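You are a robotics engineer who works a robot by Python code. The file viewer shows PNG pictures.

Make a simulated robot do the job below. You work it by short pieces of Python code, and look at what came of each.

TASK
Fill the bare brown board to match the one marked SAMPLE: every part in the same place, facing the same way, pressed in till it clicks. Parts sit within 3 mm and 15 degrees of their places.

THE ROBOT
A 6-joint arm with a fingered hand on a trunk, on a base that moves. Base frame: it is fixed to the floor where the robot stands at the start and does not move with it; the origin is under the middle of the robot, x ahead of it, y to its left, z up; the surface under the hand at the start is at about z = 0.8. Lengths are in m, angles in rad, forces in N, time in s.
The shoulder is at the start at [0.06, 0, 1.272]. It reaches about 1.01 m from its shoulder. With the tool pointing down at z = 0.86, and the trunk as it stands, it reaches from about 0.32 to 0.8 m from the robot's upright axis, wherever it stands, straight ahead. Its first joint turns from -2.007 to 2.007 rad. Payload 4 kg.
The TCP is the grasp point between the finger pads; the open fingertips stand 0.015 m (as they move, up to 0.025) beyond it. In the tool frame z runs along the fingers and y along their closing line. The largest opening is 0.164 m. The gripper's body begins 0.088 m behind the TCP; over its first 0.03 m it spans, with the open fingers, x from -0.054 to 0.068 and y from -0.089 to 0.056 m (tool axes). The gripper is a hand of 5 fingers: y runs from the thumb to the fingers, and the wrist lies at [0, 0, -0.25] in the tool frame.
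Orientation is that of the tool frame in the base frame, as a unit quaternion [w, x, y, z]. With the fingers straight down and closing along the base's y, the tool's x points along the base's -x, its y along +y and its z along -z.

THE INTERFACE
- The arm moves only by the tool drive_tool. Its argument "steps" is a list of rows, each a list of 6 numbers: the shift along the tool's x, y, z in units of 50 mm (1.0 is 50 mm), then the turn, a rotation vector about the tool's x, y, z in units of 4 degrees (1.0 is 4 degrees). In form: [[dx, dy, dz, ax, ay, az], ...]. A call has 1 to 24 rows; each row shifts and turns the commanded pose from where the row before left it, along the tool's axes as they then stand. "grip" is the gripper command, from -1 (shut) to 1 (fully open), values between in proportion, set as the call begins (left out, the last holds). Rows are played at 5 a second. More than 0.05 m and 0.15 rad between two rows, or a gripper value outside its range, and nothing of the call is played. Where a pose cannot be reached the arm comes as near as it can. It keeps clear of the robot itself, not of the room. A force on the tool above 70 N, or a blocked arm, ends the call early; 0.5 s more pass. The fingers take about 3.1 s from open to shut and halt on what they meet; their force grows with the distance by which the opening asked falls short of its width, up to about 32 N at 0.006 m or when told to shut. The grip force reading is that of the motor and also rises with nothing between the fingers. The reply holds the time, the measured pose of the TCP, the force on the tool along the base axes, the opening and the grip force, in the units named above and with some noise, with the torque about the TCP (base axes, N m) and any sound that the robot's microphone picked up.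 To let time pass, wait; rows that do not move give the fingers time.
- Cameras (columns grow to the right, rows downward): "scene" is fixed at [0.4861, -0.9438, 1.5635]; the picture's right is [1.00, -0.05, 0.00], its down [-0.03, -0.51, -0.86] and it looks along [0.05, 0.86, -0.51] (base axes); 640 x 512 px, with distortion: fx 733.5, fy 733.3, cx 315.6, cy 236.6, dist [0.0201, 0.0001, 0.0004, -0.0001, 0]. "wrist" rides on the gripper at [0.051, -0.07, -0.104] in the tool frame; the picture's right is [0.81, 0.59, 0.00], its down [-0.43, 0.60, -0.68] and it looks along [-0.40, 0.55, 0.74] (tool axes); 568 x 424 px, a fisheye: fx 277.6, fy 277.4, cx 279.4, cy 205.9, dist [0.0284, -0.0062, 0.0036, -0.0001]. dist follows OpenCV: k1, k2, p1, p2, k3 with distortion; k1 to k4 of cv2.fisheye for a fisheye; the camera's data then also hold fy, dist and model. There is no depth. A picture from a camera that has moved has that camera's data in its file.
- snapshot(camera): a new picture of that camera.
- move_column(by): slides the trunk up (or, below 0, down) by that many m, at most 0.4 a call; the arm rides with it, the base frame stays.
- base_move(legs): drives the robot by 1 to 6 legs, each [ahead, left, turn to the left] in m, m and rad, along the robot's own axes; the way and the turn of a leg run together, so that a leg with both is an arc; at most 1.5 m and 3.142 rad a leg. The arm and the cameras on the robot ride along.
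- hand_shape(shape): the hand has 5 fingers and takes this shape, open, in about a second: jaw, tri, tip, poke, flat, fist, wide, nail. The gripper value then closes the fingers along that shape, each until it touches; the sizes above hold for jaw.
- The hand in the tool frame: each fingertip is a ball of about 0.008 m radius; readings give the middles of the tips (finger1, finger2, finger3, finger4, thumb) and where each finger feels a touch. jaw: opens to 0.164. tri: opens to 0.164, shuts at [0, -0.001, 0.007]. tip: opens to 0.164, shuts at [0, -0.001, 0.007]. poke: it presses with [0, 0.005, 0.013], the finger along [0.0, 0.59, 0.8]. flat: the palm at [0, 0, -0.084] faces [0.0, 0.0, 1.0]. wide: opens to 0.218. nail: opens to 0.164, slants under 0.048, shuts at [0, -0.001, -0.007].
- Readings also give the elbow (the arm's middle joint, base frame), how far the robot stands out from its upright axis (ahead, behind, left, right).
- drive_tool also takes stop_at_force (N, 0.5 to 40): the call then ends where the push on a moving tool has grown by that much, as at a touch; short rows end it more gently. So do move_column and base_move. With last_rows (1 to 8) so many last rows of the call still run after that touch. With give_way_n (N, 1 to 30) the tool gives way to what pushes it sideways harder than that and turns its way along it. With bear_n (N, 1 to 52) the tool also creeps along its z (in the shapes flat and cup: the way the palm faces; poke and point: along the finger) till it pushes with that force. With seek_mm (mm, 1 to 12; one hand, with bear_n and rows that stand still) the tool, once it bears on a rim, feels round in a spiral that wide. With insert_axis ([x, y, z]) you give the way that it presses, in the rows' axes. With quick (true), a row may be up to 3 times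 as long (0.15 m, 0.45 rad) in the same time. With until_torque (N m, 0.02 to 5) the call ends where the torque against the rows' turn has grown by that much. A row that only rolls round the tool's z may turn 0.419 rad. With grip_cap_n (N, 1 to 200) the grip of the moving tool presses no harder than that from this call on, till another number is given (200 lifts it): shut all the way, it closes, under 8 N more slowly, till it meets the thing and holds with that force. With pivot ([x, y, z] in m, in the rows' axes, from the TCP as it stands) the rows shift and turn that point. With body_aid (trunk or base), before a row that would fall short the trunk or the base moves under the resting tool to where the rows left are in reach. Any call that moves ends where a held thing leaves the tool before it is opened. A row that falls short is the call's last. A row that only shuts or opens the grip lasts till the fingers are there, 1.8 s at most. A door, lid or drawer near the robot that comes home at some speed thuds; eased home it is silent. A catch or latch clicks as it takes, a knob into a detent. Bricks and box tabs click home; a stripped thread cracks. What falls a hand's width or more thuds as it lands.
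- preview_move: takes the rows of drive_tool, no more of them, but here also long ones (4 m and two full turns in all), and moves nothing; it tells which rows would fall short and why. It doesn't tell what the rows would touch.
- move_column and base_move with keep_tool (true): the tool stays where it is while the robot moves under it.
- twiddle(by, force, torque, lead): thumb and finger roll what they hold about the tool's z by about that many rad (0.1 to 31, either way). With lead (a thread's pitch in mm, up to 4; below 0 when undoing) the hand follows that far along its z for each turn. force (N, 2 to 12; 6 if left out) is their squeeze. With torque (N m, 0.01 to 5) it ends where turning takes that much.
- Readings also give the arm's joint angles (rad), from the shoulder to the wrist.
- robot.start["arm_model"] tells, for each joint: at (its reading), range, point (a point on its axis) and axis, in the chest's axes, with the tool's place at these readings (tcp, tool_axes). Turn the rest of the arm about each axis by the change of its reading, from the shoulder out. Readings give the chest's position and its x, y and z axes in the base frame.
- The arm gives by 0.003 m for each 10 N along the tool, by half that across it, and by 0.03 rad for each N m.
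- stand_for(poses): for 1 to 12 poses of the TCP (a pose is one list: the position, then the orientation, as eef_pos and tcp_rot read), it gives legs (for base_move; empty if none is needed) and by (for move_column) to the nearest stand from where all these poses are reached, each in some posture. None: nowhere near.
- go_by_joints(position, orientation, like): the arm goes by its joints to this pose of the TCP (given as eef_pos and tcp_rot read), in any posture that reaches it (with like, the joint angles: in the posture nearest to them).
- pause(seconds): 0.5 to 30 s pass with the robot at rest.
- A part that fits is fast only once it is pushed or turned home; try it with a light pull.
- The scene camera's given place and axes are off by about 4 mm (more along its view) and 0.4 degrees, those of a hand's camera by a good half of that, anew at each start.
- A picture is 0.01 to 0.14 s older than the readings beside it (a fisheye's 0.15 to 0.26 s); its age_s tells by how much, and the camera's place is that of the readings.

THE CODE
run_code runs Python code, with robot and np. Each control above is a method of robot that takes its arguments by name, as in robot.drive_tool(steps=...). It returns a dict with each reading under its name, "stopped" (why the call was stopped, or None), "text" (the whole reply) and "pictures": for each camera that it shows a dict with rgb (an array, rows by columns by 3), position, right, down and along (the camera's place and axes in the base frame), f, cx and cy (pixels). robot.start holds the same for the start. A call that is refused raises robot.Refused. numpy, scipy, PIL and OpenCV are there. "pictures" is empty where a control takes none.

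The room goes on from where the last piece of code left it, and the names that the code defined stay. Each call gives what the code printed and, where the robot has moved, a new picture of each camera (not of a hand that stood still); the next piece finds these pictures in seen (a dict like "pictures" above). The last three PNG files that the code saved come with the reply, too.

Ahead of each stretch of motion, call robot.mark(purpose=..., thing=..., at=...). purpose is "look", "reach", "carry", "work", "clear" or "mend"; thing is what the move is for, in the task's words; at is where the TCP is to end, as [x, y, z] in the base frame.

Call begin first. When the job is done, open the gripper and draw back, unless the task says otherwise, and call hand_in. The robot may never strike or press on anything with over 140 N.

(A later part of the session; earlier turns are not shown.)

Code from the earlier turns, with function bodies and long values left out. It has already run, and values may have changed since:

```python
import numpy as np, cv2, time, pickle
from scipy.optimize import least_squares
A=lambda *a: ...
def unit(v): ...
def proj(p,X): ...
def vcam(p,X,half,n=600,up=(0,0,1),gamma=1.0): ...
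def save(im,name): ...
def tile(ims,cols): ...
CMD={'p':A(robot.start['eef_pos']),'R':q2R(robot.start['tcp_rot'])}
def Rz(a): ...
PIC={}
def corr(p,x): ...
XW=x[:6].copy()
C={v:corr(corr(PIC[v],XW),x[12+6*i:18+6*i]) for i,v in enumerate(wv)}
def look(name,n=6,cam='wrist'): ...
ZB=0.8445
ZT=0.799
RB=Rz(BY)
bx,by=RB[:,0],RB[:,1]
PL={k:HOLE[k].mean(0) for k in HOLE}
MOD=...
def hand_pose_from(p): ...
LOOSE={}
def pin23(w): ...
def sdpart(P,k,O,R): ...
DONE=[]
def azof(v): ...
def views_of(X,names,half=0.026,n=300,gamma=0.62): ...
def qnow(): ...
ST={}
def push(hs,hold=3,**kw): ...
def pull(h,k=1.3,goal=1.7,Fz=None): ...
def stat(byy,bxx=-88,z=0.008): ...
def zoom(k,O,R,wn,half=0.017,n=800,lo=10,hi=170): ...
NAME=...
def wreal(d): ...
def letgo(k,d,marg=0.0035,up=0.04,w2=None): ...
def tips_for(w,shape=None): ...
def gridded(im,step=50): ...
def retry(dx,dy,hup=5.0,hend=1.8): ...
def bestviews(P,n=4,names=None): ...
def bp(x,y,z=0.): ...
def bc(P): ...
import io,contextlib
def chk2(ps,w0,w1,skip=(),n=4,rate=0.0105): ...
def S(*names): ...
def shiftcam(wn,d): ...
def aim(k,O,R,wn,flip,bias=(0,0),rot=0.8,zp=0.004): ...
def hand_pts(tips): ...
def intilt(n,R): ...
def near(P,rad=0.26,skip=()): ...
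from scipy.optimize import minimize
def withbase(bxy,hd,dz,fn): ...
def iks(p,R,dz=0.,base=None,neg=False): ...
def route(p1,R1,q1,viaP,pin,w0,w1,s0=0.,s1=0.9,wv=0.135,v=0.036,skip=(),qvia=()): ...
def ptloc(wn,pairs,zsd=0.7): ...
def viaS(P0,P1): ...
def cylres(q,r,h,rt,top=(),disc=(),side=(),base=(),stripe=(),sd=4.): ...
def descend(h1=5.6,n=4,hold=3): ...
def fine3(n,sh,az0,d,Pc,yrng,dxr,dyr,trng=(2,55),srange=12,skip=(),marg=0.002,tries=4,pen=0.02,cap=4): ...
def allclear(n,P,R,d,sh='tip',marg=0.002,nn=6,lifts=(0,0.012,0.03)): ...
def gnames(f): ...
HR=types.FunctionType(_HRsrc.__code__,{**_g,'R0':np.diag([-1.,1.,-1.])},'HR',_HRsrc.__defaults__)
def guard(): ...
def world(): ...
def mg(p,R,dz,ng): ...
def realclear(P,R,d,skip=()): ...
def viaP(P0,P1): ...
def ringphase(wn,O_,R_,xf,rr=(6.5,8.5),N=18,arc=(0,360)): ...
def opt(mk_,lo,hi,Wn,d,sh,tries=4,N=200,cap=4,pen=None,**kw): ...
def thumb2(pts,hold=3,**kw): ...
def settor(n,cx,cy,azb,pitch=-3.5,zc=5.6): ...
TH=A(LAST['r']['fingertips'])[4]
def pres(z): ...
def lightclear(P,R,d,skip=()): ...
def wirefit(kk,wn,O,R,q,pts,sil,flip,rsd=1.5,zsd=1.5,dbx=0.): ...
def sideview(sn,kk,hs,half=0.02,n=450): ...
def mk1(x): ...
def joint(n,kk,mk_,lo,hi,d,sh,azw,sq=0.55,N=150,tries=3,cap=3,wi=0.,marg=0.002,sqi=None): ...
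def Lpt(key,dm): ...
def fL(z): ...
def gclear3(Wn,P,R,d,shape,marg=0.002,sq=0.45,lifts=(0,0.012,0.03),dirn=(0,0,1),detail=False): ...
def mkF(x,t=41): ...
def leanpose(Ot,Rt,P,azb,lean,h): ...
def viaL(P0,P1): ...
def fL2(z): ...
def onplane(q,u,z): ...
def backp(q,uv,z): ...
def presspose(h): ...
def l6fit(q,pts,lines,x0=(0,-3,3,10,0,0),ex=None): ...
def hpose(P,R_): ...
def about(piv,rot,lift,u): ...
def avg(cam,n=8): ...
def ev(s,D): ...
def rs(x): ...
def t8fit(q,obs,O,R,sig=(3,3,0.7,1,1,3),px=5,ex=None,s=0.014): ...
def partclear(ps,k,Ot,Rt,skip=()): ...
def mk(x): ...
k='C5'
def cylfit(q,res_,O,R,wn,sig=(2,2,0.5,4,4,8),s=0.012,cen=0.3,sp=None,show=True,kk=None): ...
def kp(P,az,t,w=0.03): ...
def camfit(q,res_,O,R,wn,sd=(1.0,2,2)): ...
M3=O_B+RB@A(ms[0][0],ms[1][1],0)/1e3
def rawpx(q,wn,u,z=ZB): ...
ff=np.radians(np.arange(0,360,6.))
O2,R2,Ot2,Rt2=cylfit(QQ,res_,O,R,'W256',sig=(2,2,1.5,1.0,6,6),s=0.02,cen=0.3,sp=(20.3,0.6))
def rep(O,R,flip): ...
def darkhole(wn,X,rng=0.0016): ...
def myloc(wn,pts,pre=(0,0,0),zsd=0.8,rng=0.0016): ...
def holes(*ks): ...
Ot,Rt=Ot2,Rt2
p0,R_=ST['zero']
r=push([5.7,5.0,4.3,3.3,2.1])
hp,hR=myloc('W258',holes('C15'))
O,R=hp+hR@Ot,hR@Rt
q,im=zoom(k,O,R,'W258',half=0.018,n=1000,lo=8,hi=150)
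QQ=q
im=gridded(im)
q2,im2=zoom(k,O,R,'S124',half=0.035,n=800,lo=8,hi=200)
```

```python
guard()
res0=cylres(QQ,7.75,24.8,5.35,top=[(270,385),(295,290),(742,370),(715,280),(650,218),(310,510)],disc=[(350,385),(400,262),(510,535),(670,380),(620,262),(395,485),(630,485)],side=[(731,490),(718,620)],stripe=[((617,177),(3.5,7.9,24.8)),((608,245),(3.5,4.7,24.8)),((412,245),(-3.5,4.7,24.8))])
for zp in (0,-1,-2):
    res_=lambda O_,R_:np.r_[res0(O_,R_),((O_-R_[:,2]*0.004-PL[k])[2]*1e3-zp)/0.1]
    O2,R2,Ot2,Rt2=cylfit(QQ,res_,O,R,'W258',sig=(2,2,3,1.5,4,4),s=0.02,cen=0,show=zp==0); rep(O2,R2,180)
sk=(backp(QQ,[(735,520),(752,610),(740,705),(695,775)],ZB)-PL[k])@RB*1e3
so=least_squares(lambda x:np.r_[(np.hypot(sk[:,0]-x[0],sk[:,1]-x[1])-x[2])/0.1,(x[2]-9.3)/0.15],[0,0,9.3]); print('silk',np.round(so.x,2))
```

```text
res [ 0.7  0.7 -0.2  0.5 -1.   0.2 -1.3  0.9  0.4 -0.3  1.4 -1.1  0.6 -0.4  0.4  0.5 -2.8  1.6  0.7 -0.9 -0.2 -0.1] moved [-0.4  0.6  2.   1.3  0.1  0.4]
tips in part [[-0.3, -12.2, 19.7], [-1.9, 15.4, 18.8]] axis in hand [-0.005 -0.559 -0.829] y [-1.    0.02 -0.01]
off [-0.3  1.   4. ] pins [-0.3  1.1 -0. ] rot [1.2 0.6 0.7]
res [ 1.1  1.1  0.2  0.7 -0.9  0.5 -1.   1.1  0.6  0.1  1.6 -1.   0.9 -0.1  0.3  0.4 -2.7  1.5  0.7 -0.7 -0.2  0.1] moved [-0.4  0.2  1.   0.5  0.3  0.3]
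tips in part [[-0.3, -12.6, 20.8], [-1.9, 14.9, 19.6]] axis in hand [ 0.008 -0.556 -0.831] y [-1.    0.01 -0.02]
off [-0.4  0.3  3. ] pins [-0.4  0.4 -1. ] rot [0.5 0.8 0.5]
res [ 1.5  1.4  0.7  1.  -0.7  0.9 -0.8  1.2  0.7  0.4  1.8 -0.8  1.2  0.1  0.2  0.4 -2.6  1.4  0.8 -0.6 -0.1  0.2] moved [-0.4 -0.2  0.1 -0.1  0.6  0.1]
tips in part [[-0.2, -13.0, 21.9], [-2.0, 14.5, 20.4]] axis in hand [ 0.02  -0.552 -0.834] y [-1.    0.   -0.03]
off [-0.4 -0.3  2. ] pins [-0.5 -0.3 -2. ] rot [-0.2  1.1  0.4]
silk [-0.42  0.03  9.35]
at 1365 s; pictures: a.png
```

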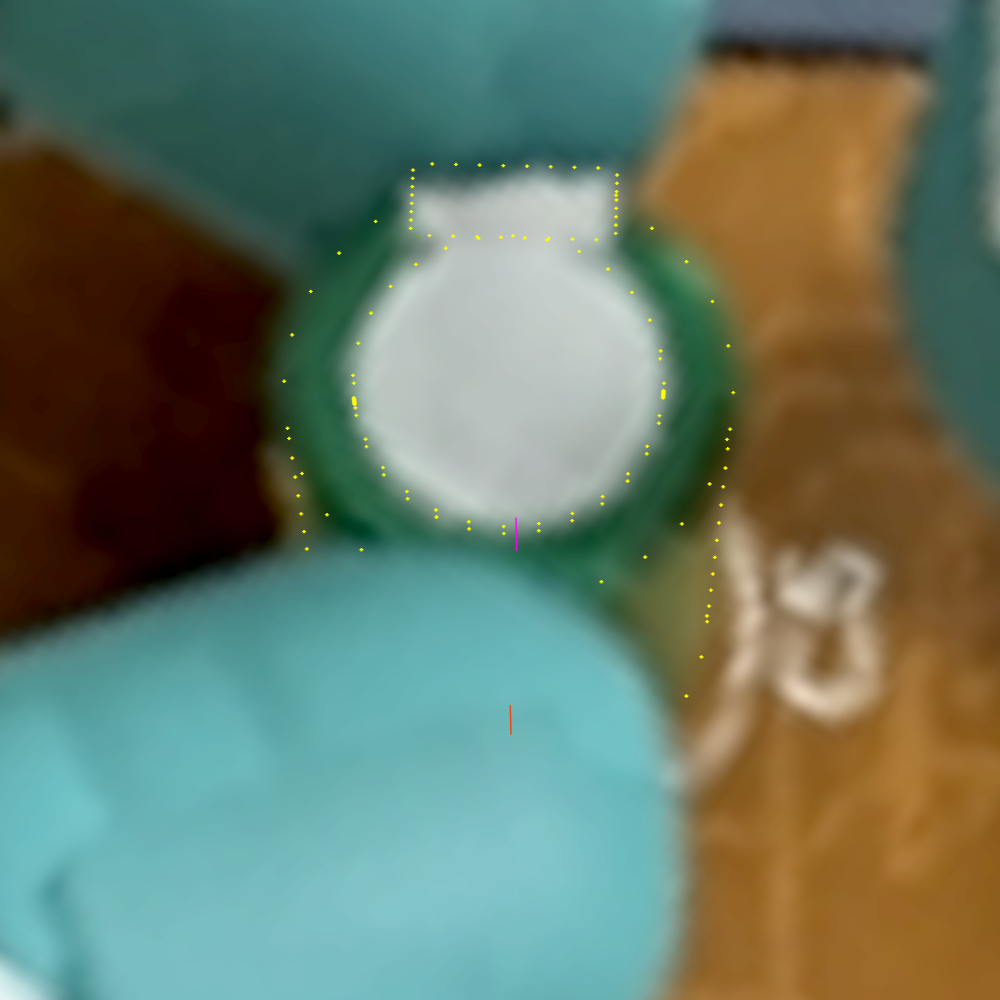

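```python
guard()
p0,R_=ST['zero']; ST['zero']=(p0-A(0,0,0.0008),R_)
r=retry(-0.1,-0.85,hup=5.0,hend=2.1); print(r['mean force'],r.get('heard'))
```

```text
t 1367.3 p [0.4951 0.1757 0.8772] err [-4.5  1.7  0.1] rot [-0.1 -0.2  0.2] F [-0.02, 1.23, 0.81] w 0.0234 gf 4.6  HEARD snap {2: [8.3, 10.6, 6.5], 3: [-7.6, 11.0, 6.8]}
[-0.02, 1.23, 0.81] snap
at 1368 s; pictures: scene, wrist
```

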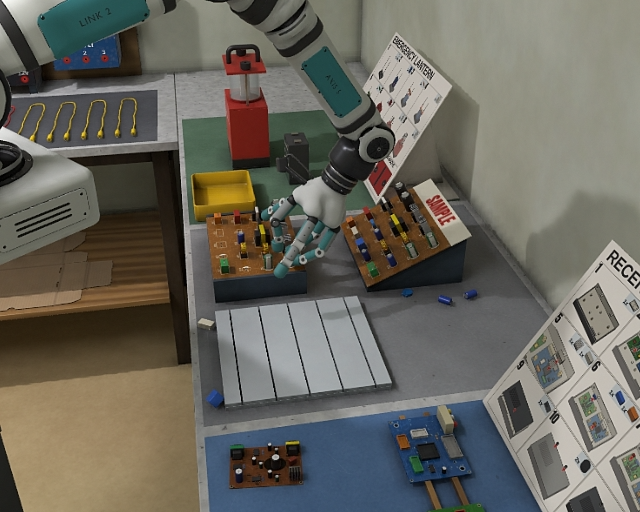

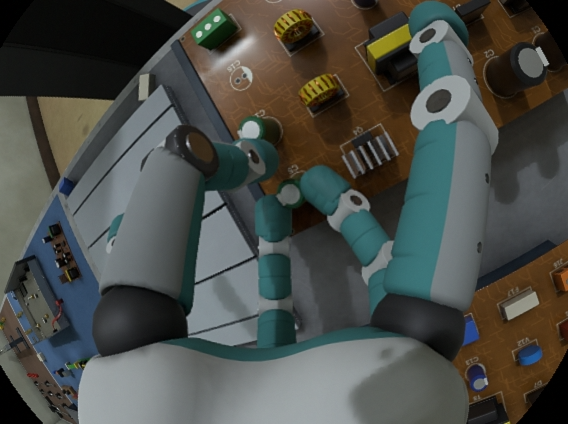

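```python
guard()
p0,R_=ST['zero']; ST['zero']=(p0+RB@A(0.1,0.8,0)/1e3,R_)
robot.mark(purpose='work',thing=NAME[k],at=list(ST['zero'][0]+A(0,0,0.004)))
ok=pull(2.1,1.2,goal=1.5,Fz=0.81); print(ok)
```

```text
t 1368.7 p [0.497  0.1755 0.8809] err [-2.6  0.7  1.9] rot [-0.1 -0.2  0.2] F [-0.44, 0.23, -1.46] w 0.0239 gf 5.0   {2: [7.7, 12.7, 7.4], 3: [-7.4, 12.1, 6.9]}
  holds at 1.5 N
True
at 1369 s; pictures: scene, wrist
```

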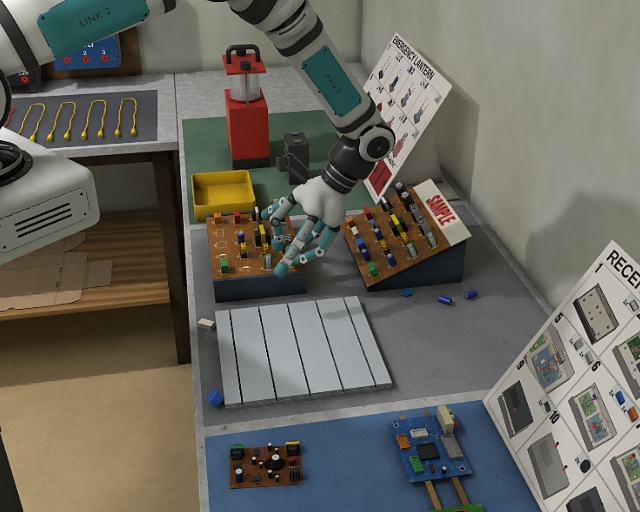

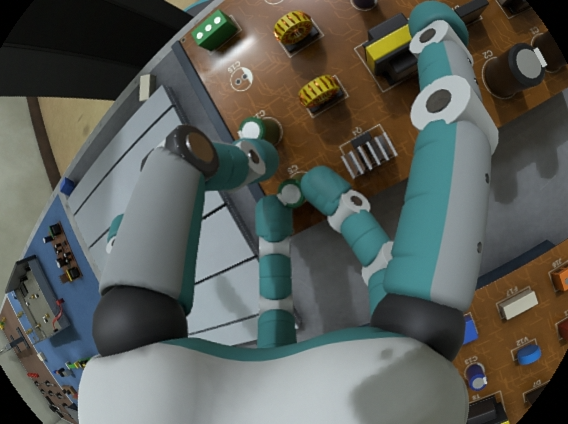

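```python
guard()
Rc=CMD['R']; print(chk2([(CMD['p']-Rc[:,1]*0.009+A(0,0,h),Rc) for h in (0,0.004,0.012)],0.04,0.04,skip=('grn2',)))
de=0.0245
def endmk(n_):
    o_=LOOSE[n_]; a_=o_['R'][:,2]; az0_=azof(a_)+90
    def mk_(x):
        P_=o_['O']+a_*0.009; P_[2]=ZT+x[3]/1e3; return P_,HR(az0_+x[0],x[1],x[2])
    return mk_,az0_
SOL={}
for n_ in ('blu1','blu2'):
    mk_,az0_=endmk(n_); Wn=near(LOOSE[n_]['O'],0.3,(n_,'table','T8','grn2')+(('blu1',) if n_=='blu2' else ())); print(n_,round(az0_))
    for tl,th in ((15,30),(30,42),(42,60)):
        x,P_,R_=opt(mk_,(-12,tl,-3,9),(12,th,3,9.01),Wn,de,'tip',pen=lambda x:0.1*abs(x[0])+0.02*x[1]+0.2*abs(x[2]),marg=0.003,cap=8,tries=2,N=80)
        p_=P_-R_@pin23(wreal(de+0.006)); SOL[n_,tl]=(P_,R_)
        print('    ',[withbase(b,h,z,lambda:(mg(p_,R_,0,False),mg(p_,R_,0,True))) for b,h,z in (((0.063,-0.135),45,0),((0.09,-0.05),20,0),((0.09,-0.05),20,-0.1),((0.12,0),0,0))])
```

```text
[(7.3, 'bQ4', 'f2.1', 0), (12.4, 'board', 'f3.n', 0), (17.1, 'bC10', 'th.0', 0), (23.5, 'bT8', 'f1.0', 0)]
blu1 234
tip [11.7 30.   0.   9. ] [ 299.1 -196.1    9. ] [(-11.5, 'sample', 'th.2'), (-10.8, 'sC10', 'f4.1'), (-10.3, 'stand', 'f4.0s'), (-3.3, 'sL14', 'f4.0'), (3.3, 'sC15', 'f4.1s')]
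     [('0.85(q5)', '0.63(q4)'), ('0.88(q5)', '0.78(q4)'), ('0.83(q5)', '0.65(q4)'), ('0.90(q5)', '0.81(q6)')]
tip [ 5.6 42.  -2.4  9. ] [ 299.1 -196.1    9. ] [(-6.9, 'sC10', 'f4.1'), (-6.9, 'sample', 'th.0'), (-1.2, 'stand', 'f4.0s'), (5.7, 'sC15', 'f4.1s'), (6.4, 'sL9', 'f4.0')]
     [('0.80(q5)', '0.80(q5)'), ('0.76(q5)', '0.63(q6)'), ('0.75(q5)', '0.75(q5)'), ('0.75(q5)', '0.50(q6)')]
tip [-0.  58.8 -3.   9. ] [ 299.1 -196.1    9. ] [(1.9, 'sC10', 'f4.1'), (1.9, 'sC15', 'f4.1'), (6.0, 'sample', 'th.n'), (6.8, 'stand', 'f4.0s'), (13.9, 'sL9', 'f4.0')]
     [('0.58(q5)', '0.38(q6)'), ('0.51(q5)', '0.27(q6)'), ('0.53(q5)', '0.36(q6)'), ('0.47(q5)', '0.19(q6)')]
blu2 -66
tip [ 7.5 30.   0.   9. ] [ 350.9 -186.5    9. ] [(-12.4, 'sample', 'th.1'), (-12.4, 'stand', 'th.1'), (12.5, 'sC5', 'th.1'), (15.5, 'wall', 'body.1'), (27.8, 'mat', 'idle')]
     [('--', '--'), ('--', '--'), ('0.04(q5)', '0.04(q5)'), ('0.20(q5)', '0.20(q5)')]
tip [-1.1 33.9  0.   9. ] [ 350.9 -186.5    9. ] [(-11.7, 'sample', 'th.1'), (-11.7, 'stand', 'th.1'), (8.6, 'wall', 'f1.0'), (22.0, 'sC5', 'th.1'), (29.2, 'sC10', 'f4.1')]
     [('--', '--'), ('--', '--'), ('0.10(q5)', '0.10(q5)'), ('0.23(q5)', '0.23(q5)')]
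tip [-10.8  59.9  -0.    9. ] [ 350.9 -186.5    9. ] [(-7.0, 'sample', 'th.0'), (-5.5, 'wall', 'f1.0'), (-2.8, 'poster2', 'body.1'), (11.7, 'stand', 'th.0'), (33.9, 'sC10', 'f4.0')]
     [('--', '--'), ('--', '--'), ('-0.15(q5)', '-0.15(q5)'), ('--', '--')]
at 1369 s; pictures: none, as the robot has not moved
```

```python
guard()
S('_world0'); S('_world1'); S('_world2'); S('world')
db=0.0126
for n_ in ('blu2','blu1'):
    o_=LOOSE[n_]; a_=o_['R'][:,2]; Wn=near(o_['O'],0.3,(n_,'table','T8','grn2'))
    for gname,az0_ in (('A',azof(a_)),('B',azof(a_)+180)):
        def mk_(x):
            P_=o_['O']+a_*x[3]/1e3; P_[2]=ZT+0.009; return P_,HR(az0_+x[0],x[1],x[2])
        for sh in ('tip','jaw'):
            print(n_,gname,round(az0_),end=' ')
            x,P_,R_=opt(mk_,(-35,12,-10,6),(35,62,10,16),Wn,db+0.002,sh,pen=lambda x:0.03*abs(x[0])+0.02*x[1]+0.1*abs(x[2]),marg=0.003,cap=6,tries=2,N=100)
```

```text
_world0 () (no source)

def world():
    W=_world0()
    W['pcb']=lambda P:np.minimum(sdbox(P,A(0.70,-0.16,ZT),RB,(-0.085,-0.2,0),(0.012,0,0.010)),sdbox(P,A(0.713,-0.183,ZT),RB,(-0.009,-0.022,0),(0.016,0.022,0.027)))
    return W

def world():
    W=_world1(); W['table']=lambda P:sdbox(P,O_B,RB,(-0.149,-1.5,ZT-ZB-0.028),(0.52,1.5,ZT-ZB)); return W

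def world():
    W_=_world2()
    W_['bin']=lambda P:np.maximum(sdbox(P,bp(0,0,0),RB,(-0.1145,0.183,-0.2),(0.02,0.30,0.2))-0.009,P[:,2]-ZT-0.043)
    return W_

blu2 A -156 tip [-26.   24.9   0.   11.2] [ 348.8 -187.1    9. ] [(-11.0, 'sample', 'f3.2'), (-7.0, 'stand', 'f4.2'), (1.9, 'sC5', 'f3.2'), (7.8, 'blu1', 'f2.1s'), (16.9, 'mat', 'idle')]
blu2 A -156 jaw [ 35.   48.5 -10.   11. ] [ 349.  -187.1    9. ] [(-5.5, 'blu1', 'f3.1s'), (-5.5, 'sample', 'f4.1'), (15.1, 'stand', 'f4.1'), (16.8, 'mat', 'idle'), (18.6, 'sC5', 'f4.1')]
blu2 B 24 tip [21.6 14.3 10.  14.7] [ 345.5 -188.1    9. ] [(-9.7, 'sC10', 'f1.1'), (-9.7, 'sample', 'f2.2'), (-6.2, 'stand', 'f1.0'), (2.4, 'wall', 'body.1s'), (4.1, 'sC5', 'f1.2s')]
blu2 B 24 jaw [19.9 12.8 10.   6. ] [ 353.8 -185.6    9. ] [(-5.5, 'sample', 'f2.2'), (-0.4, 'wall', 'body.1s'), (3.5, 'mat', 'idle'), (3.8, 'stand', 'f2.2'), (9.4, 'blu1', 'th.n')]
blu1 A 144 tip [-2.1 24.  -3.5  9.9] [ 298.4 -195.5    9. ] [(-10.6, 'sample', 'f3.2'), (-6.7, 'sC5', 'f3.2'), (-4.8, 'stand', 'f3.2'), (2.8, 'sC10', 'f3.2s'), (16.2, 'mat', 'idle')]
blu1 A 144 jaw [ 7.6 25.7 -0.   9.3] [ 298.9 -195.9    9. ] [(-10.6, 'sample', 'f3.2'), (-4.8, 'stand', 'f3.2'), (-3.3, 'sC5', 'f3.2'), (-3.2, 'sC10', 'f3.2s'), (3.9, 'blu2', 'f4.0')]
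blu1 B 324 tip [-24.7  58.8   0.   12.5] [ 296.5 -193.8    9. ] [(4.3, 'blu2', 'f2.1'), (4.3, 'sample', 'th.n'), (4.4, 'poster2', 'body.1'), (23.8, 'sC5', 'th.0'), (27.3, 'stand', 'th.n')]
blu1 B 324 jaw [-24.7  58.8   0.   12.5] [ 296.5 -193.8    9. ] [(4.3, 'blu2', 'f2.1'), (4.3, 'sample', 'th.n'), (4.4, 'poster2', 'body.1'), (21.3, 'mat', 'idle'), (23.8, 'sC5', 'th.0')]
at 1369 s; pictures: none, as the robot has not moved
```

```python
guard()
o_=LOOSE['blu2']; a_=o_['R'][:,2]; Wn=near(o_['O'],0.3,('blu2','blu1','table','T8','grn2')); az0_=azof(a_)
def mk_(x):
    P_=o_['O']+a_*x[3]/1e3; P_[2]=ZT+0.009; return P_,HR(az0_+x[0],x[1],x[2])
for yh in (25,35,45):
    for sh in ('jaw','tip'):
        x,P_,R_=opt(mk_,(yh-10,35,-10,9),(yh,68,10,13),Wn,db+0.003,sh,pen=lambda x:0.03*abs(x[0])+0.02*x[1]+0.1*abs(x[2]),marg=0.003,cap=6,tries=2,N=80)
mk_,az0_=endmk('blu1'); Wn=near(LOOSE['blu1']['O'],0.3,('blu1','table','T8','grn2'))
for sh in ('jaw','tip'):
    x,P_,R_=opt(mk_,(-10,35,-6,9),(25,62,6,9.01),Wn,de,sh,pen=lambda x:0.08*abs(x[0])+0.02*x[1]+0.2*abs(x[2]),marg=0.003,cap=6,tries=2,N=80)
for kk in ('C19','C15'):
    print(kk,[(az_,lightclear(PL[kk]+A(0,0,0.0165),HR(6.9+az_,36,0),db,skip=('grn2',))[0][:2]) for az_ in range(-180,180,20)])
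for bx_ in (180,220,240,260,300,350):
    zs=np.arange(0,200,2.); e=world()['sample'](A([bp(bx_,-152,z_) for z_ in zs])); print(bx_,zs[e<0][[0,-1]] if (e<0).any() else None,end='; ')
```

```text
jaw [ 25.   68.  -10.   12.3] [ 347.8 -187.4    9. ] [(0.1, 'sample', 'f4.1'), (20.3, 'stand', 'f4.0'), (20.7, 'mat', 'idle'), (21.6, 'sC5', 'f4.1'), (32.0, 'sC10', 'f4.2')]
tip [ 25.  68. -10.  13.] [ 347.1 -187.6    9. ] [(-10.5, 'sample', 'f4.1s'), (-9.7, 'stand', 'f4.0s'), (-5.8, 'sC10', 'f4.1'), (1.5, 'sC5', 'f4.1'), (8.3, 'sL9', 'f4.0')]
jaw [ 35.  68. -10.  13.] [ 347.1 -187.6    9. ] [(4.6, 'sample', 'f4.1'), (20.7, 'mat', 'idle'), (23.1, 'stand', 'f4.0'), (26.1, 'sC5', 'f4.1'), (40.6, 'sC10', 'f4.2')]
tip [ 35.   60.5 -10.   13. ] [ 347.1 -187.6    9. ] [(-7.1, 'sample', 'f4.1s'), (-6.6, 'stand', 'f4.0s'), (-6.1, 'sC10', 'f4.0'), (-1.1, 'wall', 'f1.0'), (5.6, 'sC5', 'f4.1')]
jaw [45.  68.  -3.3 13. ] [ 347.1 -187.6    9. ] [(6.0, 'sample', 'f4.1'), (21.4, 'mat', 'idle'), (23.6, 'stand', 'f4.0'), (26.5, 'sC5', 'f4.1'), (39.8, 'poster2', 'body.1')]
tip [ 43.2  68.  -10.   13. ] [ 347.1 -187.6    9. ] [(-2.9, 'sC10', 'f4.0'), (-2.9, 'wall', 'f1.0'), (-2.7, 'sample', 'f4.0s'), (6.1, 'stand', 'f4.0s'), (19.2, 'poster2', 'body.1')]
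jaw [22.4 62.  -2.7  9. ] [ 299.1 -196.1    9. ] [(3.6, 'sample', 'th.0'), (14.1, 'blu2', 'f2.0'), (22.8, 'sC10', 'f4.0'), (23.9, 'sC5', 'th.0'), (24.8, 'stand', 'th.n')]
tip [ 0.5 59.  -6.   9. ] [ 299.1 -196.1    9. ] [(4.0, 'sC10', 'f4.1'), (4.0, 'sC15', 'f4.1s'), (5.7, 'sample', 'th.n'), (10.8, 'stand', 'f4.0s'), (18.9, 'blu2', 'f2.n')]
C19 [(-180, (4.6, 'bL14')), (-160, (1.1, 'bJ20')), (-140, (-0.9, 'bJ20')), (-120, (0.1, 'bJ20')), (-100, (5.9, 'bJ20')), (-80, (-0.6, 'bL14')), (-60, (-7.7, 'bL14')), (-40, (-8.6, 'bL14')), (-20, (-0.9, 'bL14')), (0, (2.4, 'bC13')), (20, (-6.6, 'bL14')), (40, (-9.3, 'bL14')), (60, (-4.1, 'bL14')), (80, (1.0, 'bC13')), (100, (4.0, 'bC13')), (120, (8.2, 'board')), (140, (8.2, 'board')), (160, (5.2, 'bL14'))]
C15 [(-180, (3.3, 'bJ20')), (-160, (-0.2, 'bJ20')), (-140, (-1.9, 'bJ20')), (-120, (-1.7, 'bJ20')), (-100, (2.1, 'bJ20')), (-80, (1.4, 'bC10')), (-60, (-7.2, 'bC10')), (-40, (-8.9, 'bC10')), (-20, (-2.0, 'bC10')), (0, (-2.5, 'bL9')), (20, (-5.7, 'bC10')), (40, (-9.1, 'bC10')), (60, (-5.9, 'bL14')), (80, (-3.3, 'bL9')), (100, (0.5, 'bJ20')), (120, (-5.9, 'bL14')), (140, (-5.3, 'bL14')), (160, (0.7, 'bJ20'))]
180 [26. 28.]; 220 [46. 46.]; 240 [54. 56.]; 260 [64. 66.]; 300 [84. 84.]; 350 [106. 108.];
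at 1369 s; pictures: none, as the robot has not moved
```

```python
guard()
DONE.append('C5') if 'C5' not in DONE else None
mk_,az0_=endmk('blu1'); o_=LOOSE['blu1']; Wn=near(o_['O'],0.3,('blu1','table','T8','grn2')); Wb=near(bp(-85,30,50),0.3,('T8','grn2','table'))
for x in ((0,59,-6,9),(5,56,-6,9),(8,55,-5,9),(10,52,-5,9),(5,60,-3,9),(10,60,-3,9),(0,64,-3,9)):
    P_,R_=mk_(A(x)); print(x,gclear3(Wn,P_,R_,de,'tip',marg=0.003,detail=True)[:3])
    out=[]
    for byy in (20,30,40,50,60):
        dR=Rz(186.9-azof(o_['R'][:,2])); Pst=stat(byy,-78.5-9,0.009); c_=gclear3(Wb,Pst,dR@R_,de,'tip',marg=0.002); out.append((byy,)+c_)
    print('     ',out)
p_=Pst-dR@R_@pin23(0.05); print(mg(p_,dR@R_,0,False),mg(p_,dR@R_,0,True))
Wx=dict(near(PL['C15'],0.25,('T8','grn2','table'))); Wx['bC19']=lambda P:sdpart(P,'C19',PL['C19'],RB)
for az_,t_ in ((186.9,32),(186.9,36),(6.9,30),(6.9,26)): print('C15',az_,t_,gclear3(Wx,PL['C15']+A(0,0,0.0165),HR(az_,t_,0),db,'tip',marg=0.002,sq=0.7,detail=True)[:3])
Wx=dict(near(PL['C19'],0.25,('T8','grn2','table'))); Wx['bC15']=lambda P:sdpart(P,'C15',PL['C15'],RB)
for az_,t_ in ((186.9,32),(186.9,36),(6.9,36),(6.9,30)): print('C19',az_,t_,gclear3(Wx,PL['C19']+A(0,0,0.0165),HR(az_,t_,0),db,'tip',marg=0.002,sq=0.7,detail=True)[:3])
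```

```text
(0, 59, -6, 9) [(3.4, 'sC10', 'f4.1'), (4.0, 'sC15', 'f4.1s'), (6.0, 'sample', 'th.n')]
      [(20, -12.5, 'bL14', 'f2.2'), (30, -9.1, 'bL14', 'f2.2s'), (40, -8.4, 'bC13', 'f2.1'), (50, -12.5, 'bC13', 'f2.2'), (60, -12.8, 'bC13', 'f2.2')]
(5, 56, -6, 9) [(0.8, 'sC15', 'f4.0s'), (2.1, 'sample', 'th.0'), (6.6, 'sC10', 'f4.1')]
      [(20, -14.0, 'bL14', 'f2.2s'), (30, -8.9, 'bC13', 'f2.1'), (40, -13.6, 'bC13', 'f2.1'), (50, -18.2, 'bC13', 'f2.2'), (60, -12.9, 'bC13', 'f2.2s')]
(8, 55, -5, 9) [(-2.0, 'sC15', 'f4.0s'), (0.1, 'sample', 'th.0'), (8.9, 'sC10', 'f4.1')]
      [(20, -11.7, 'bL14', 'f2.2s'), (30, -10.6, 'bC13', 'f2.1'), (40, -15.6, 'bC13', 'f2.1'), (50, -18.9, 'bC13', 'f2.2s'), (60, -11.4, 'bC13', 'f2.2s')]
(10, 52, -5, 9) [(-3.1, 'sample', 'th.0'), (-2.8, 'sC15', 'f4.0s'), (8.5, 'sC10', 'f4.1')]
      [(20, -7.7, 'bL14', 'f2.2s'), (30, -12.1, 'bC13', 'f2.1'), (40, -16.1, 'bC13', 'f2.1'), (50, -16.4, 'bC13', 'f2.2s'), (60, -8.3, 'bC13', 'f2.2s')]
(5, 60, -3, 9) [(-0.7, 'sC15', 'f4.0s'), (4.8, 'sample', 'th.n'), (8.9, 'sC10', 'f4.1')]
      [(20, -13.3, 'bL14', 'f2.2'), (30, -9.0, 'bL14', 'f2.2s'), (40, -10.8, 'bC13', 'f2.1'), (50, -15.1, 'bC13', 'f2.2'), (60, -13.6, 'bC13', 'f2.2s')]
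(10, 60, -3, 9) [(-5.8, 'sC15', 'f4.0s'), (3.1, 'sample', 'th.n'), (13.0, 'stand', 'f4.0s')]
      [(20, -14.9, 'bL14', 'f2.2s'), (30, -10.7, 'bC13', 'f2.1'), (40, -15.7, 'bC13', 'f2.1'), (50, -18.7, 'bC13', 'f2.2s'), (60, -15.4, 'bC13', 'f2.2s')]
(0, 64, -3, 9) [(0.5, 'sC15', 'f4.1'), (6.6, 'sC10', 'f4.1'), (9.5, 'sample', 'f4.0s')]
      [(20, -10.8, 'bL14', 'f2.2'), (30, -8.2, 'bL14', 'f2.2'), (40, -7.6, 'board', 'f2.2s'), (50, -9.3, 'bC13', 'f2.2'), (60, -12.0, 'bC13', 'f2.2')]
0.27(q5) -0.10(q6)
C15 186.9 32 [(3.1, 'bJ20', 'f3.1s'), (6.7, 'bC10', 'th.ns'), (7.8, 'bL14', 'f3.1')]
C15 186.9 36 [(1.3, 'bJ20', 'f3.1s'), (6.8, 'bC19', 'f3.1s'), (7.9, 'bL14', 'f3.1')]
C15 6.9 30 [(-1.1, 'bL9', 'f2.1s'), (5.4, 'bC10', 'f3.1s'), (7.9, 'bL14', 'f2.1')]
C15 6.9 26 [(1.1, 'bL9', 'f2.1s'), (6.6, 'bC10', 'f3.1s'), (7.7, 'board', 'f2.ns')]
C19 186.9 32 [(6.6, 'bJ20', 'f2.1'), (7.2, 'bL14', 'th.ns'), (8.0, 'board', 'f2.n')]
C19 186.9 36 [(6.3, 'bJ20', 'f2.1'), (8.2, 'board', 'f2.n'), (8.7, 'bL14', 'th.ns')]
C19 6.9 36 [(0.8, 'bC13', 'f2.1s'), (1.2, 'bL14', 'f3.1s'), (5.9, 'bC15', 'f3.1s')]
C19 6.9 30 [(3.1, 'bL14', 'f3.1s'), (3.6, 'bC13', 'f2.1s'), (6.7, 'bJ20', 'f3.1')]
at 1369 s; pictures: none, as the robot has not moved
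```

```python
guard()
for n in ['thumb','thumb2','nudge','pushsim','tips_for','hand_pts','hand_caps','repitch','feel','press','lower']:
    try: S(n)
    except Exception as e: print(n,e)
print('TH' in globals() and TH)
o=LOOSE['V12']; X=o['O']+o['R'][:,2]*0.01; bv=bestviews(X,8); print(bv)
save(tile(views_of(X,[n for _,n in bv[:7]]+['S123'],half=0.03,n=400),4),'a.png')
```

```text
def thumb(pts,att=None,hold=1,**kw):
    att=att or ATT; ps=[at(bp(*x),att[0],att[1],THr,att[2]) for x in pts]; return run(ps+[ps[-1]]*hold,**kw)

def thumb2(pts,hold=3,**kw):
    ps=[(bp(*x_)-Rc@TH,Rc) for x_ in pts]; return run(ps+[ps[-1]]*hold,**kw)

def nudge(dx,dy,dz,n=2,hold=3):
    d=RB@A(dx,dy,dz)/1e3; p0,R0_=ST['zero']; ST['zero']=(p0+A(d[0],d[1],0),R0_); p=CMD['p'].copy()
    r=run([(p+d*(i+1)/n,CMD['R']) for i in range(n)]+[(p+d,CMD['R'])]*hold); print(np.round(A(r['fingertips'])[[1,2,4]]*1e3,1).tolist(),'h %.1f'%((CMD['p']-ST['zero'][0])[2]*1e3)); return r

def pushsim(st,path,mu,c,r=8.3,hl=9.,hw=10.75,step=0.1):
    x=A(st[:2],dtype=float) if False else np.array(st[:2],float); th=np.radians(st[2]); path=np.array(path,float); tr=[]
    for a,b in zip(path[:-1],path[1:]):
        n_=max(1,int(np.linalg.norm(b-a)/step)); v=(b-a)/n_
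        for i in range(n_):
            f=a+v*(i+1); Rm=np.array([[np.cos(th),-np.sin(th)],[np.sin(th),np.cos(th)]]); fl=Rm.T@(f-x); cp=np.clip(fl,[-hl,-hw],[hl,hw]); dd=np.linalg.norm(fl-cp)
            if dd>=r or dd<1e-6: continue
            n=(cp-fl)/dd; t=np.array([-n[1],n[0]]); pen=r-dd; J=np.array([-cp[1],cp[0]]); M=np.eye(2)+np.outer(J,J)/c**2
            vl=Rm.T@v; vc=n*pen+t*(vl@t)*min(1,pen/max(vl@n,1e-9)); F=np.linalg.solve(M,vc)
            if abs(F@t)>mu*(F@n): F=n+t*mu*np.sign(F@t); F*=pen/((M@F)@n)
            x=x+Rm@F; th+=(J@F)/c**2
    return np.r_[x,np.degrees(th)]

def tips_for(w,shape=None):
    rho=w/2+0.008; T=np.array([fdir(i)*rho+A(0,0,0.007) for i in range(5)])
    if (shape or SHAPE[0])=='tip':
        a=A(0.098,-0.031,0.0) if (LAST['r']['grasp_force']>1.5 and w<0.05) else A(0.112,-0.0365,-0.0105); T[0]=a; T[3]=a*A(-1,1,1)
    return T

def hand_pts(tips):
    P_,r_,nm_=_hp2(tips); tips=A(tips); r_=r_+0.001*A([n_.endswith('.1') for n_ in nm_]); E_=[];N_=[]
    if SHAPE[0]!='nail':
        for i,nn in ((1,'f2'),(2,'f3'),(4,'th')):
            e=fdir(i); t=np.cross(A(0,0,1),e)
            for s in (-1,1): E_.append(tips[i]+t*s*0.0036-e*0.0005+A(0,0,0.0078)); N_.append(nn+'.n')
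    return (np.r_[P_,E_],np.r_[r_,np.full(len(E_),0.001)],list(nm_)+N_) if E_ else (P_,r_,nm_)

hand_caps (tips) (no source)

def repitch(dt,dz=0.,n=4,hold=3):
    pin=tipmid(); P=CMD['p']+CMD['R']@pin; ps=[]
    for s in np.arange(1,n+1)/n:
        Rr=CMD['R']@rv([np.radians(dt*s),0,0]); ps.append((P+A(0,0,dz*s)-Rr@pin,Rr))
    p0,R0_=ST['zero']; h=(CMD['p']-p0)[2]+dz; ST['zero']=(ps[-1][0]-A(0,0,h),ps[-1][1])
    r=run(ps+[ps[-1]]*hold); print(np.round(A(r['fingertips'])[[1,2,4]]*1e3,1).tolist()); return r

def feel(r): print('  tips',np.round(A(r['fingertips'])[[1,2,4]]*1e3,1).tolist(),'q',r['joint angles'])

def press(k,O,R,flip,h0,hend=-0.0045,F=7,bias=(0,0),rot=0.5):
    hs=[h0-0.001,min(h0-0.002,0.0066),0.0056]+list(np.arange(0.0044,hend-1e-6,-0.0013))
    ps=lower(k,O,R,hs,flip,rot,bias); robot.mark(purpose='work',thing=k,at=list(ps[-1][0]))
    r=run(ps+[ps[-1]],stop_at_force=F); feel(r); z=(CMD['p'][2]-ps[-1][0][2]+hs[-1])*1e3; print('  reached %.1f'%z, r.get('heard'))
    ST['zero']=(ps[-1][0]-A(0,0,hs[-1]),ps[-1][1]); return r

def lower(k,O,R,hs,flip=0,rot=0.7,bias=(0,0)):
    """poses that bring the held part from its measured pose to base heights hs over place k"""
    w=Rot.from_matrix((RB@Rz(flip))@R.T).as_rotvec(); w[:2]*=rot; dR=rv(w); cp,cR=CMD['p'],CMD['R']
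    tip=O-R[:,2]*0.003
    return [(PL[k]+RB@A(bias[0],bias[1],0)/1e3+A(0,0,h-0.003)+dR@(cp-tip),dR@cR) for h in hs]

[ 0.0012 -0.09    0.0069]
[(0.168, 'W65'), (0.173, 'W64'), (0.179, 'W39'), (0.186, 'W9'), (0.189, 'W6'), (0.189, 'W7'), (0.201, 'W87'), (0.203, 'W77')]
at 1369 s; pictures: a.png
```

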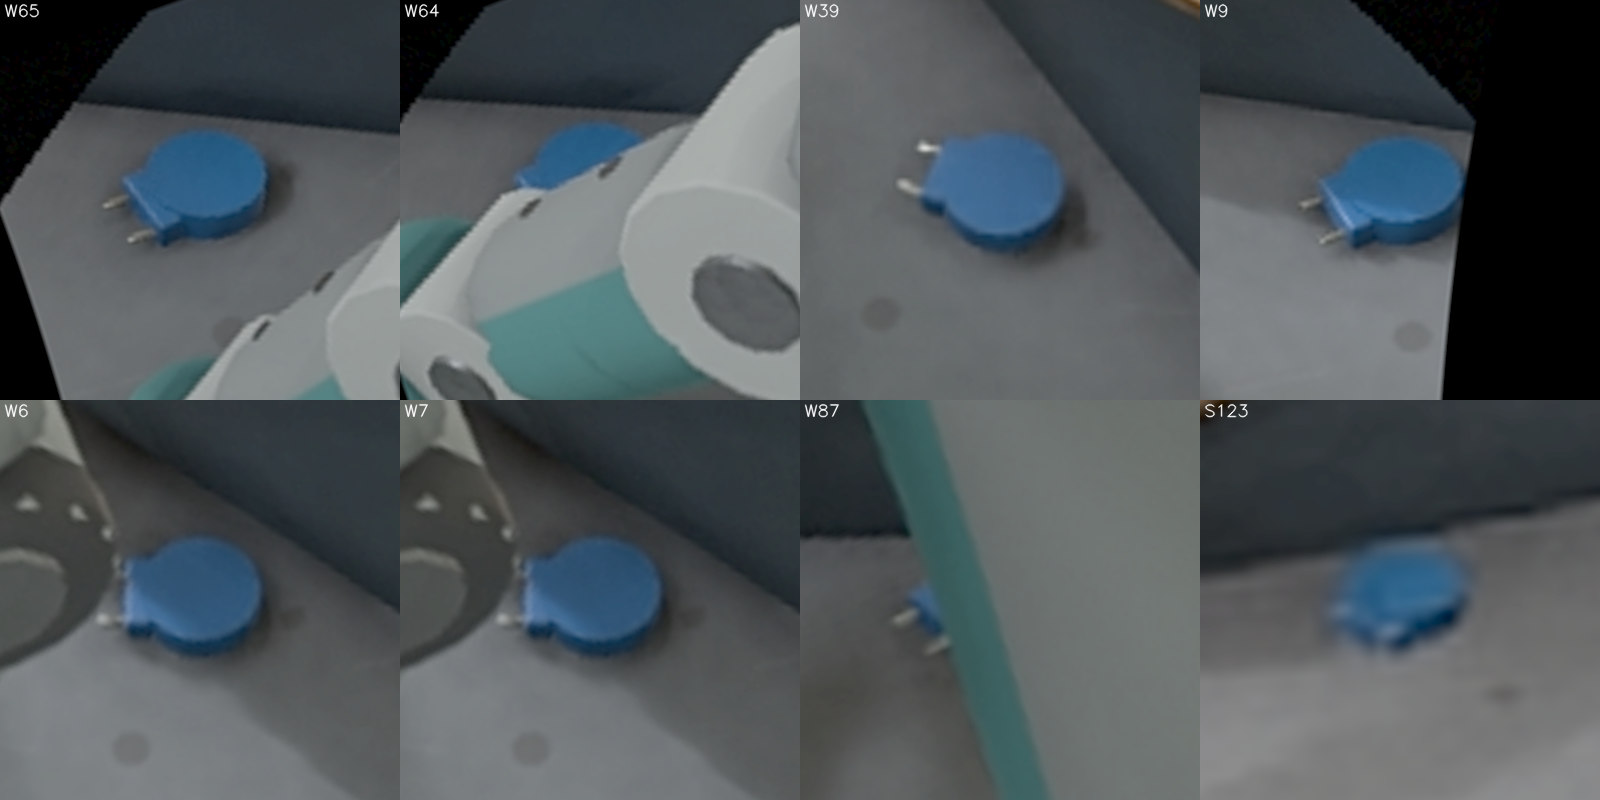

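```python
guard()
def stylus(path,fi,w,lo,hi,skip=(),shape='tip',tries=3,N=120,cap=8,qm=True,pen=None,own=None):
    T_=tips_for(w,shape); Pp,r_,nm=hand_pts(T_); fn_=('f1','f2','f3','f4','th')[fi]; link=A([n_[-1] in '12' for n_ in nm]); rr=r_+0.0012*link
    mine=np.array([n_ in (fn_+'.0',fn_+'.n') for n_ in nm]); Ps=[bp(*x_) for x_ in path]; Wn=near(Ps[0],0.35,('table','T8','grn2')+tuple(skip)); lo,hi=A(lo),A(hi); X_=lambda u:lo+(hi-lo)*np.clip(u,0,1)
    def ev_(x,detail=False):
        R_=HR(*x); L_=(Pp-T_[fi])@R_.T; X=np.concatenate([P_+L_ for P_ in Ps]); r2=np.tile(rr,len(Ps)); out=[]
        for kk,f in Wn.items():
            e=f(X)-r2
            if kk==own: e=np.where(np.tile(mine,len(Ps)),1,e)
            i=e.argmin(); out.append((round(float(e[i])*1e3,1),kk,nm[i%len(nm)]))
        e=(X[:,2]-r2-ZT)[np.tile(~mine,len(Ps))]; out.append((round(float(e.min())*1e3,1),'mat',''))
        return sorted(out)[:4] if detail else min(out)[0]
    cost=lambda u:-min(ev_(X_(u)),cap)+(pen(X_(u)) if pen else 0)
    U=np.random.RandomState(0).rand(N,3); cs=[cost(u) for u in U]; best=None
    for i in np.argsort(cs)[:tries]:
        so=minimize(cost,U[i],method='Nelder-Mead',options=dict(maxfev=100,initial_simplex=np.r_[[U[i]],U[i]+0.12*np.eye(3)*np.sign(0.5-U[i])]))
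        if best is None or so.fun<best.fun: best=so
    x=X_(best.x); R_=HR(*x); p_=Ps[0]-R_@T_[fi]; print(fn_,shape,w,np.round(x,1),ev_(x,True),mg(p_,R_,0,False),mg(p_,R_,0,True)); return x
pV=[(258,-149,9.5),(245,-158,9.5),(225,-175,9.5)]; pVt=[(244,-155,13.5),(235,-175,13.5)]
for pth in (pVt,pV):
    print(pth)
    stylus(pth,4,0.164,(-180,-40,-35),(20,5,35),own='V12',skip=('blu1','blu2'))
    stylus(pth,0,0.03,(-60,-20,-35),(70,20,0),own='V12',skip=('blu1','blu2'))
    stylus(pth,3,0.03,(130,-20,0),(260,20,35),own='V12',skip=('blu1','blu2'))
```

```text
[(244, -155, 13.5), (235, -175, 13.5)]
th tip 0.164 [-161.6  -40.   -29.7] [(8.7, 'sample', 'th.1'), (9.1, 'mat', ''), (11.9, 'sT8', 'f4.0'), (12.1, 'sL9', 'f4.1')] -- --
f1 tip 0.03 [-55.7  20.  -18. ] [(6.2, 'sample', 'f1.1'), (6.8, 'mat', ''), (10.7, 'plate', 'f3.n'), (14.0, 'V12', 'f1.1')] 0.16(q5) -0.10(q4)
f4 tip 0.03 [260.   20.   17.4] [(6.0, 'mat', ''), (6.0, 'sample', 'f4.1'), (14.0, 'V12', 'f4.1'), (14.0, 'stand', 'f4.0')] 1.12(q5) 0.49(q4)
[(258, -149, 9.5), (245, -158, 9.5), (225, -175, 9.5)]
th tip 0.164 [-154.7  -40.   -29.4] [(5.5, 'mat', ''), (5.5, 'sT8', 'f4.0'), (5.5, 'sample', 'th.2'), (7.3, 'sL9', 'f4.1')] -- --
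f1 tip 0.03 [-52.9  20.  -20. ] [(5.5, 'mat', ''), (5.5, 'sample', 'f1.2'), (7.1, 'plate', 'f3.n'), (8.0, 'stand', 'f1.0')] 0.01(q5) -0.14(q4)
f4 tip 0.03 [260.   20.   19.4] [(4.6, 'mat', ''), (4.6, 'sample', 'f4.1'), (8.0, 'stand', 'f4.0'), (10.2, 'V12', 'f4.1')] 1.15(q5) 0.49(q4)
at 1369 s; pictures: none, as the robot has not moved
```

```python
guard()
BK={n_:dict(LOOSE[n_]) for n_ in ('blu1','blu2')}
for n_ in ('blu1','blu2'):
    o_=BK[n_]; a_=o_['R'][:,2]; e_=unit(np.cross(A(0,0,1),a_)); e_=e_ if e_@by<0 else -e_
    for nh in ((2,3,4,5) if n_=='blu1' else (1,2,3,4)):
        O_=o_['O']+e_*nh*np.pi*0.0063; Wn=near(O_,0.3,('blu1','blu2','table','T8','grn2'))
        for gname,az0_,tr in (('A',azof(a_),(14,55)),('B',azof(a_)+180,(14,25))):
            def mk_(x):
                P_=O_+a_*x[3]/1e3; P_[2]=ZT+0.0095; return P_,HR(az0_+x[0],x[1],x[2])
            for sh in ('jaw','tip'):
                f=io.StringIO()
                with contextlib.redirect_stdout(f): x,P_,R_=opt(mk_,(-15,tr[0],-4,9),(15,tr[1],4,13),Wn,db+0.001,sh,pen=lambda x:0.08*abs(x[0])+0.03*x[1]+0.2*abs(x[2]),marg=0.003,cap=6,tries=1,N=40)
                c_=gclear3(Wn,P_,R_,db+0.001,sh,marg=0.003); p_=P_-R_@pin23(0.04)
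                if c_[0]>2: print(n_,nh,gname,sh,np.round(x),np.round(bc(P_)),c_,mg(p_,R_,0,False),mg(p_,R_,0,True),withbase((0.08,-0.05),20,0,lambda:mg(p_,R_,0,False)))
```

```text
blu1 2 A jaw [-0. 14. -0.  9.] [ 272. -225.   10.] (6.0, 'sample', 'f3.2') 0.84(q5) 0.07(q4) 0.98(q5)
blu1 2 A tip [-0. 14. -0.  9.] [ 272. -225.   10.] (6.0, 'sample', 'f3.2') 0.84(q5) 0.07(q4) 0.98(q5)
blu1 2 B jaw [-10.  25.   0.  12.] [ 270. -223.   10.] (6.1, 'sample', 'f1.2') 0.16(q5) 0.09(q4) 0.29(q5)
blu1 3 A jaw [-0. 14.  0. 11.] [ 257. -238.   10.] (7.7, 'mat', 'idle') 0.88(q5) 0.10(q4) 1.01(q5)
blu1 3 A tip [-0. 14.  0. 11.] [ 257. -238.   10.] (10.1, 'mat', 'idle') 0.88(q5) 0.10(q4) 1.01(q5)
blu1 3 B jaw [-0. 14.  0. 10.] [ 258. -239.   10.] (7.7, 'mat', 'idle') 0.41(q5) -0.07(q4) 0.52(q5)
blu1 4 A jaw [-0. 14.  0. 11.] [ 244. -253.   10.] (7.7, 'mat', 'idle') 0.92(q5) 0.13(q4) 1.04(q3)
blu1 4 A tip [-0. 14.  0. 11.] [ 244. -253.   10.] (10.1, 'mat', 'idle') 0.92(q5) 0.13(q4) 1.04(q3)
blu1 4 B jaw [-0. 14.  0. 10.] [ 245. -254.   10.] (7.7, 'mat', 'idle') 0.45(q5) -0.07(q4) 0.56(q5)
blu1 5 A jaw [-0. 14.  0. 11.] [ 231. -268.   10.] (7.7, 'mat', 'idle') 0.96(q5) 0.15(q4) 0.99(q3)
blu1 5 A tip [-0. 14.  0. 11.] [ 231. -268.   10.] (10.1, 'mat', 'idle') 0.96(q5) 0.15(q4) 0.99(q3)
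blu1 5 B jaw [-0. 14.  0. 10.] [ 232. -268.   10.] (7.7, 'mat', 'idle') 0.49(q5) -0.07(q4) 0.59(q5)
blu1 5 B tip [-15.  25.  -0.   9.] [ 232. -269.   10.] (6.0, 'sample', 'f1.0') 0.33(q5) 0.12(q4) 0.40(q5)
blu2 1 B jaw [11. 14.  4. 11.] [ 354. -206.   10.] (2.7, 'sample', 'f1.2') -- -- --
blu2 2 A jaw [ 0. 55. -0. 12.] [ 360. -225.   10.] (6.0, 'sample', 'f4.2') 0.13(q4) 0.07(q6) 0.22(q4)
blu2 2 A tip [-15.  15.  -0.  10.] [ 362. -225.   10.] (5.6, 'sample', 'f4.2') -0.03(q6) -0.25(q4) -0.13(q6)
blu2 2 B jaw [-0. 14. -0. 11.] [ 361. -225.   10.] (6.6, 'wall', 'body.1s') -- -- --
blu2 3 A jaw [-0. 22. -0. 10.] [ 368. -244.   10.] (6.0, 'wall', 'body.2') 0.25(q6) -0.08(q4) 0.49(q6)
blu2 3 A tip [-9. 20.  0.  9.] [ 368. -243.   10.] (6.0, 'sample', 'f4.2') -0.05(q6) -0.24(q4) 0.12(q6)
blu2 3 B jaw [-0. 14. -2. 13.] [ 364. -244.   10.] (6.0, 'wall', 'body.1s') -- -- --
blu2 3 B tip [11. 14. -0. 13.] [ 364. -244.   10.] (6.0, 'sample', 'f1.0') -- -- --
blu2 4 A jaw [-0. 25.  0. 10.] [ 373. -262.   10.] (6.0, 'wall', 'body.2') 0.34(q6) -0.01(q4) 0.63(q6)
blu2 4 A tip [-0. 24.  0. 12.] [ 371. -263.   10.] (6.0, 'wall', 'body.2') 0.33(q6) -0.03(q4) 0.59(q6)
blu2 4 B jaw [ 6. 14. -4. 13.] [ 370. -263.   10.] (6.0, 'wall', 'body.1s') -- -- --
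blu2 4 B tip [ 6. 14. -4. 13.] [ 370. -263.   10.] (6.0, 'wall', 'body.1s') -- -- --
at 1369 s; pictures: none, as the robot has not moved
```

```python
guard()
STK={}
for n_ in ('blu1','blu2'):
    o_=BK[n_]; a_=o_['R'][:,2]; e_=unit(np.cross(A(0,0,1),a_)); e_=e_ if e_@by<0 else -e_; c_=o_['O']+a_*0.0103
    pth=[tuple(bc(c_+e_*s_/1e3)[:2])+(z_,) for s_,z_ in ((-19,32),(-19,10),(10,10),(45,10))]; print(n_,round(azof(e_)),np.round(pth))
    for sh,w_ in (('tip',0.164),('jaw',0.164),('tip',0.11)):
        x=stylus(pth,4,w_,(azof(e_)-40,-15,-8),(azof(e_)+40,-3,8),own=n_,skip=('blu1',) if n_=='blu2' else (),shape=sh,tries=1,N=40,pen=lambda x:0.04*abs(x[0]-azof(e_))+0.1*abs(x[2])+0.1*abs(x[1]+7))
        STK[n_,sh,w_]=x
```

```text
blu1 -126 [[ 311. -181.   32.]
 [ 311. -181.   10.]
 [ 291. -203.   10.]
 [ 268. -228.   10.]]
th tip 0.164 [-109.8   -7.6   -0. ] [(8.0, 'plate', 'f3.n'), (9.4, 'blu1', 'th.1'), (12.3, 'sample', 'f4.0'), (18.0, 'mat', '')] 0.49(q5) -0.14(q4)
th jaw 0.164 [-123.1   -7.6   -0. ] [(8.0, 'plate', 'f3.n'), (8.0, 'sample', 'f4.1'), (9.5, 'blu1', 'th.1'), (10.2, 'mat', '')] 0.50(q5) -0.17(q4)
th tip 0.11 [-104.4   -3.    -7.4] [(1.8, 'sample', 'f4.0'), (2.0, 'mat', ''), (5.9, 'blu1', 'th.1'), (17.4, 'blu2', 'th.0')] 0.28(q5) -0.26(q4)
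blu2 -66 [[ 344. -169.   32.]
 [ 344. -169.   10.]
 [ 353. -196.   10.]
 [ 363. -230.   10.]]
th tip 0.164 [-106.2   -7.    -0. ] [(9.0, 'wall', 'f1.0'), (9.1, 'sample', 'f4.0'), (9.3, 'blu2', 'th.1'), (18.0, 'mat', '')] 0.36(q5) -0.16(q4)
th jaw 0.164 [-84.5  -7.   -0. ] [(8.0, 'wall', 'f1.0'), (9.5, 'blu2', 'th.1'), (9.6, 'mat', ''), (12.3, 'sample', 'th.2')] 0.26(q5) -0.15(q4)
th tip 0.11 [-101.4   -3.     0.7] [(-6.1, 'sample', 'f4.0'), (-6.1, 'wall', 'f1.0'), (6.1, 'blu2', 'th.1'), (6.6, 'mat', '')] 0.38(q5) -0.22(q4)
at 1369 s; pictures: none, as the robot has not moved
```

```python
guard()
r=letgo('C5',0.0152,marg=0.0025,up=0.04); print(r.get('heard'))
k='C15'; n0='blu1'; o_=BK['blu1']; a_=o_['R'][:,2]; e_=unit(np.cross(A(0,0,1),a_)); e_=e_ if e_@by<0 else -e_; c_=o_['O']+a_*0.0103
Rc=HR(-109,-7.8,0); Pst=c_-e_*0.020; Pst[2]=ZT+0.030; p1=Pst-Rc@TH; q1,m_=iks(p1,Rc,neg=False); print(np.round(q1,2),m_,np.round(qnow(),2),np.round(bc(p1)),np.round(bc(CMD['p'])))
b1=bc(p1)
ps=route(p1,Rc,q1,[(0.15,bp(40,-110,140)),(0.5,bp(150,-230,140)),(0.82,bp(b1[0]-8,b1[1]-16,b1[2]+35))],A(0,0,0),0.04,0.164,s0=0.05,s1=0.8,wv=0.15)
```

```text
t 1371.0 p [0.4895 0.175  0.9247] err [-2.6  1.1  1.5] rot [-0.  -0.3  0.2] F [-0.1, 0.0, -0.8] w 0.0418 gf 0.1   
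None
[ 0.54  1.3   0.    0.99 -0.14  0.93  2.23] 0.4877659965712525 [0.3  1.03 0.   1.46 0.24 1.23 0.22] [ 272. -259.   49.] [ 28. -92. 124.]
18 rows every row is in reach [(16.5, 'blu1', 'th.n', 17), (19.4, 'T8', 'f2.n', 17), (19.9, 'sample', 'th.2', 17), (21.2, 'table', 'th.n', 17)]
at 1371 s; pictures: scene, wrist
```

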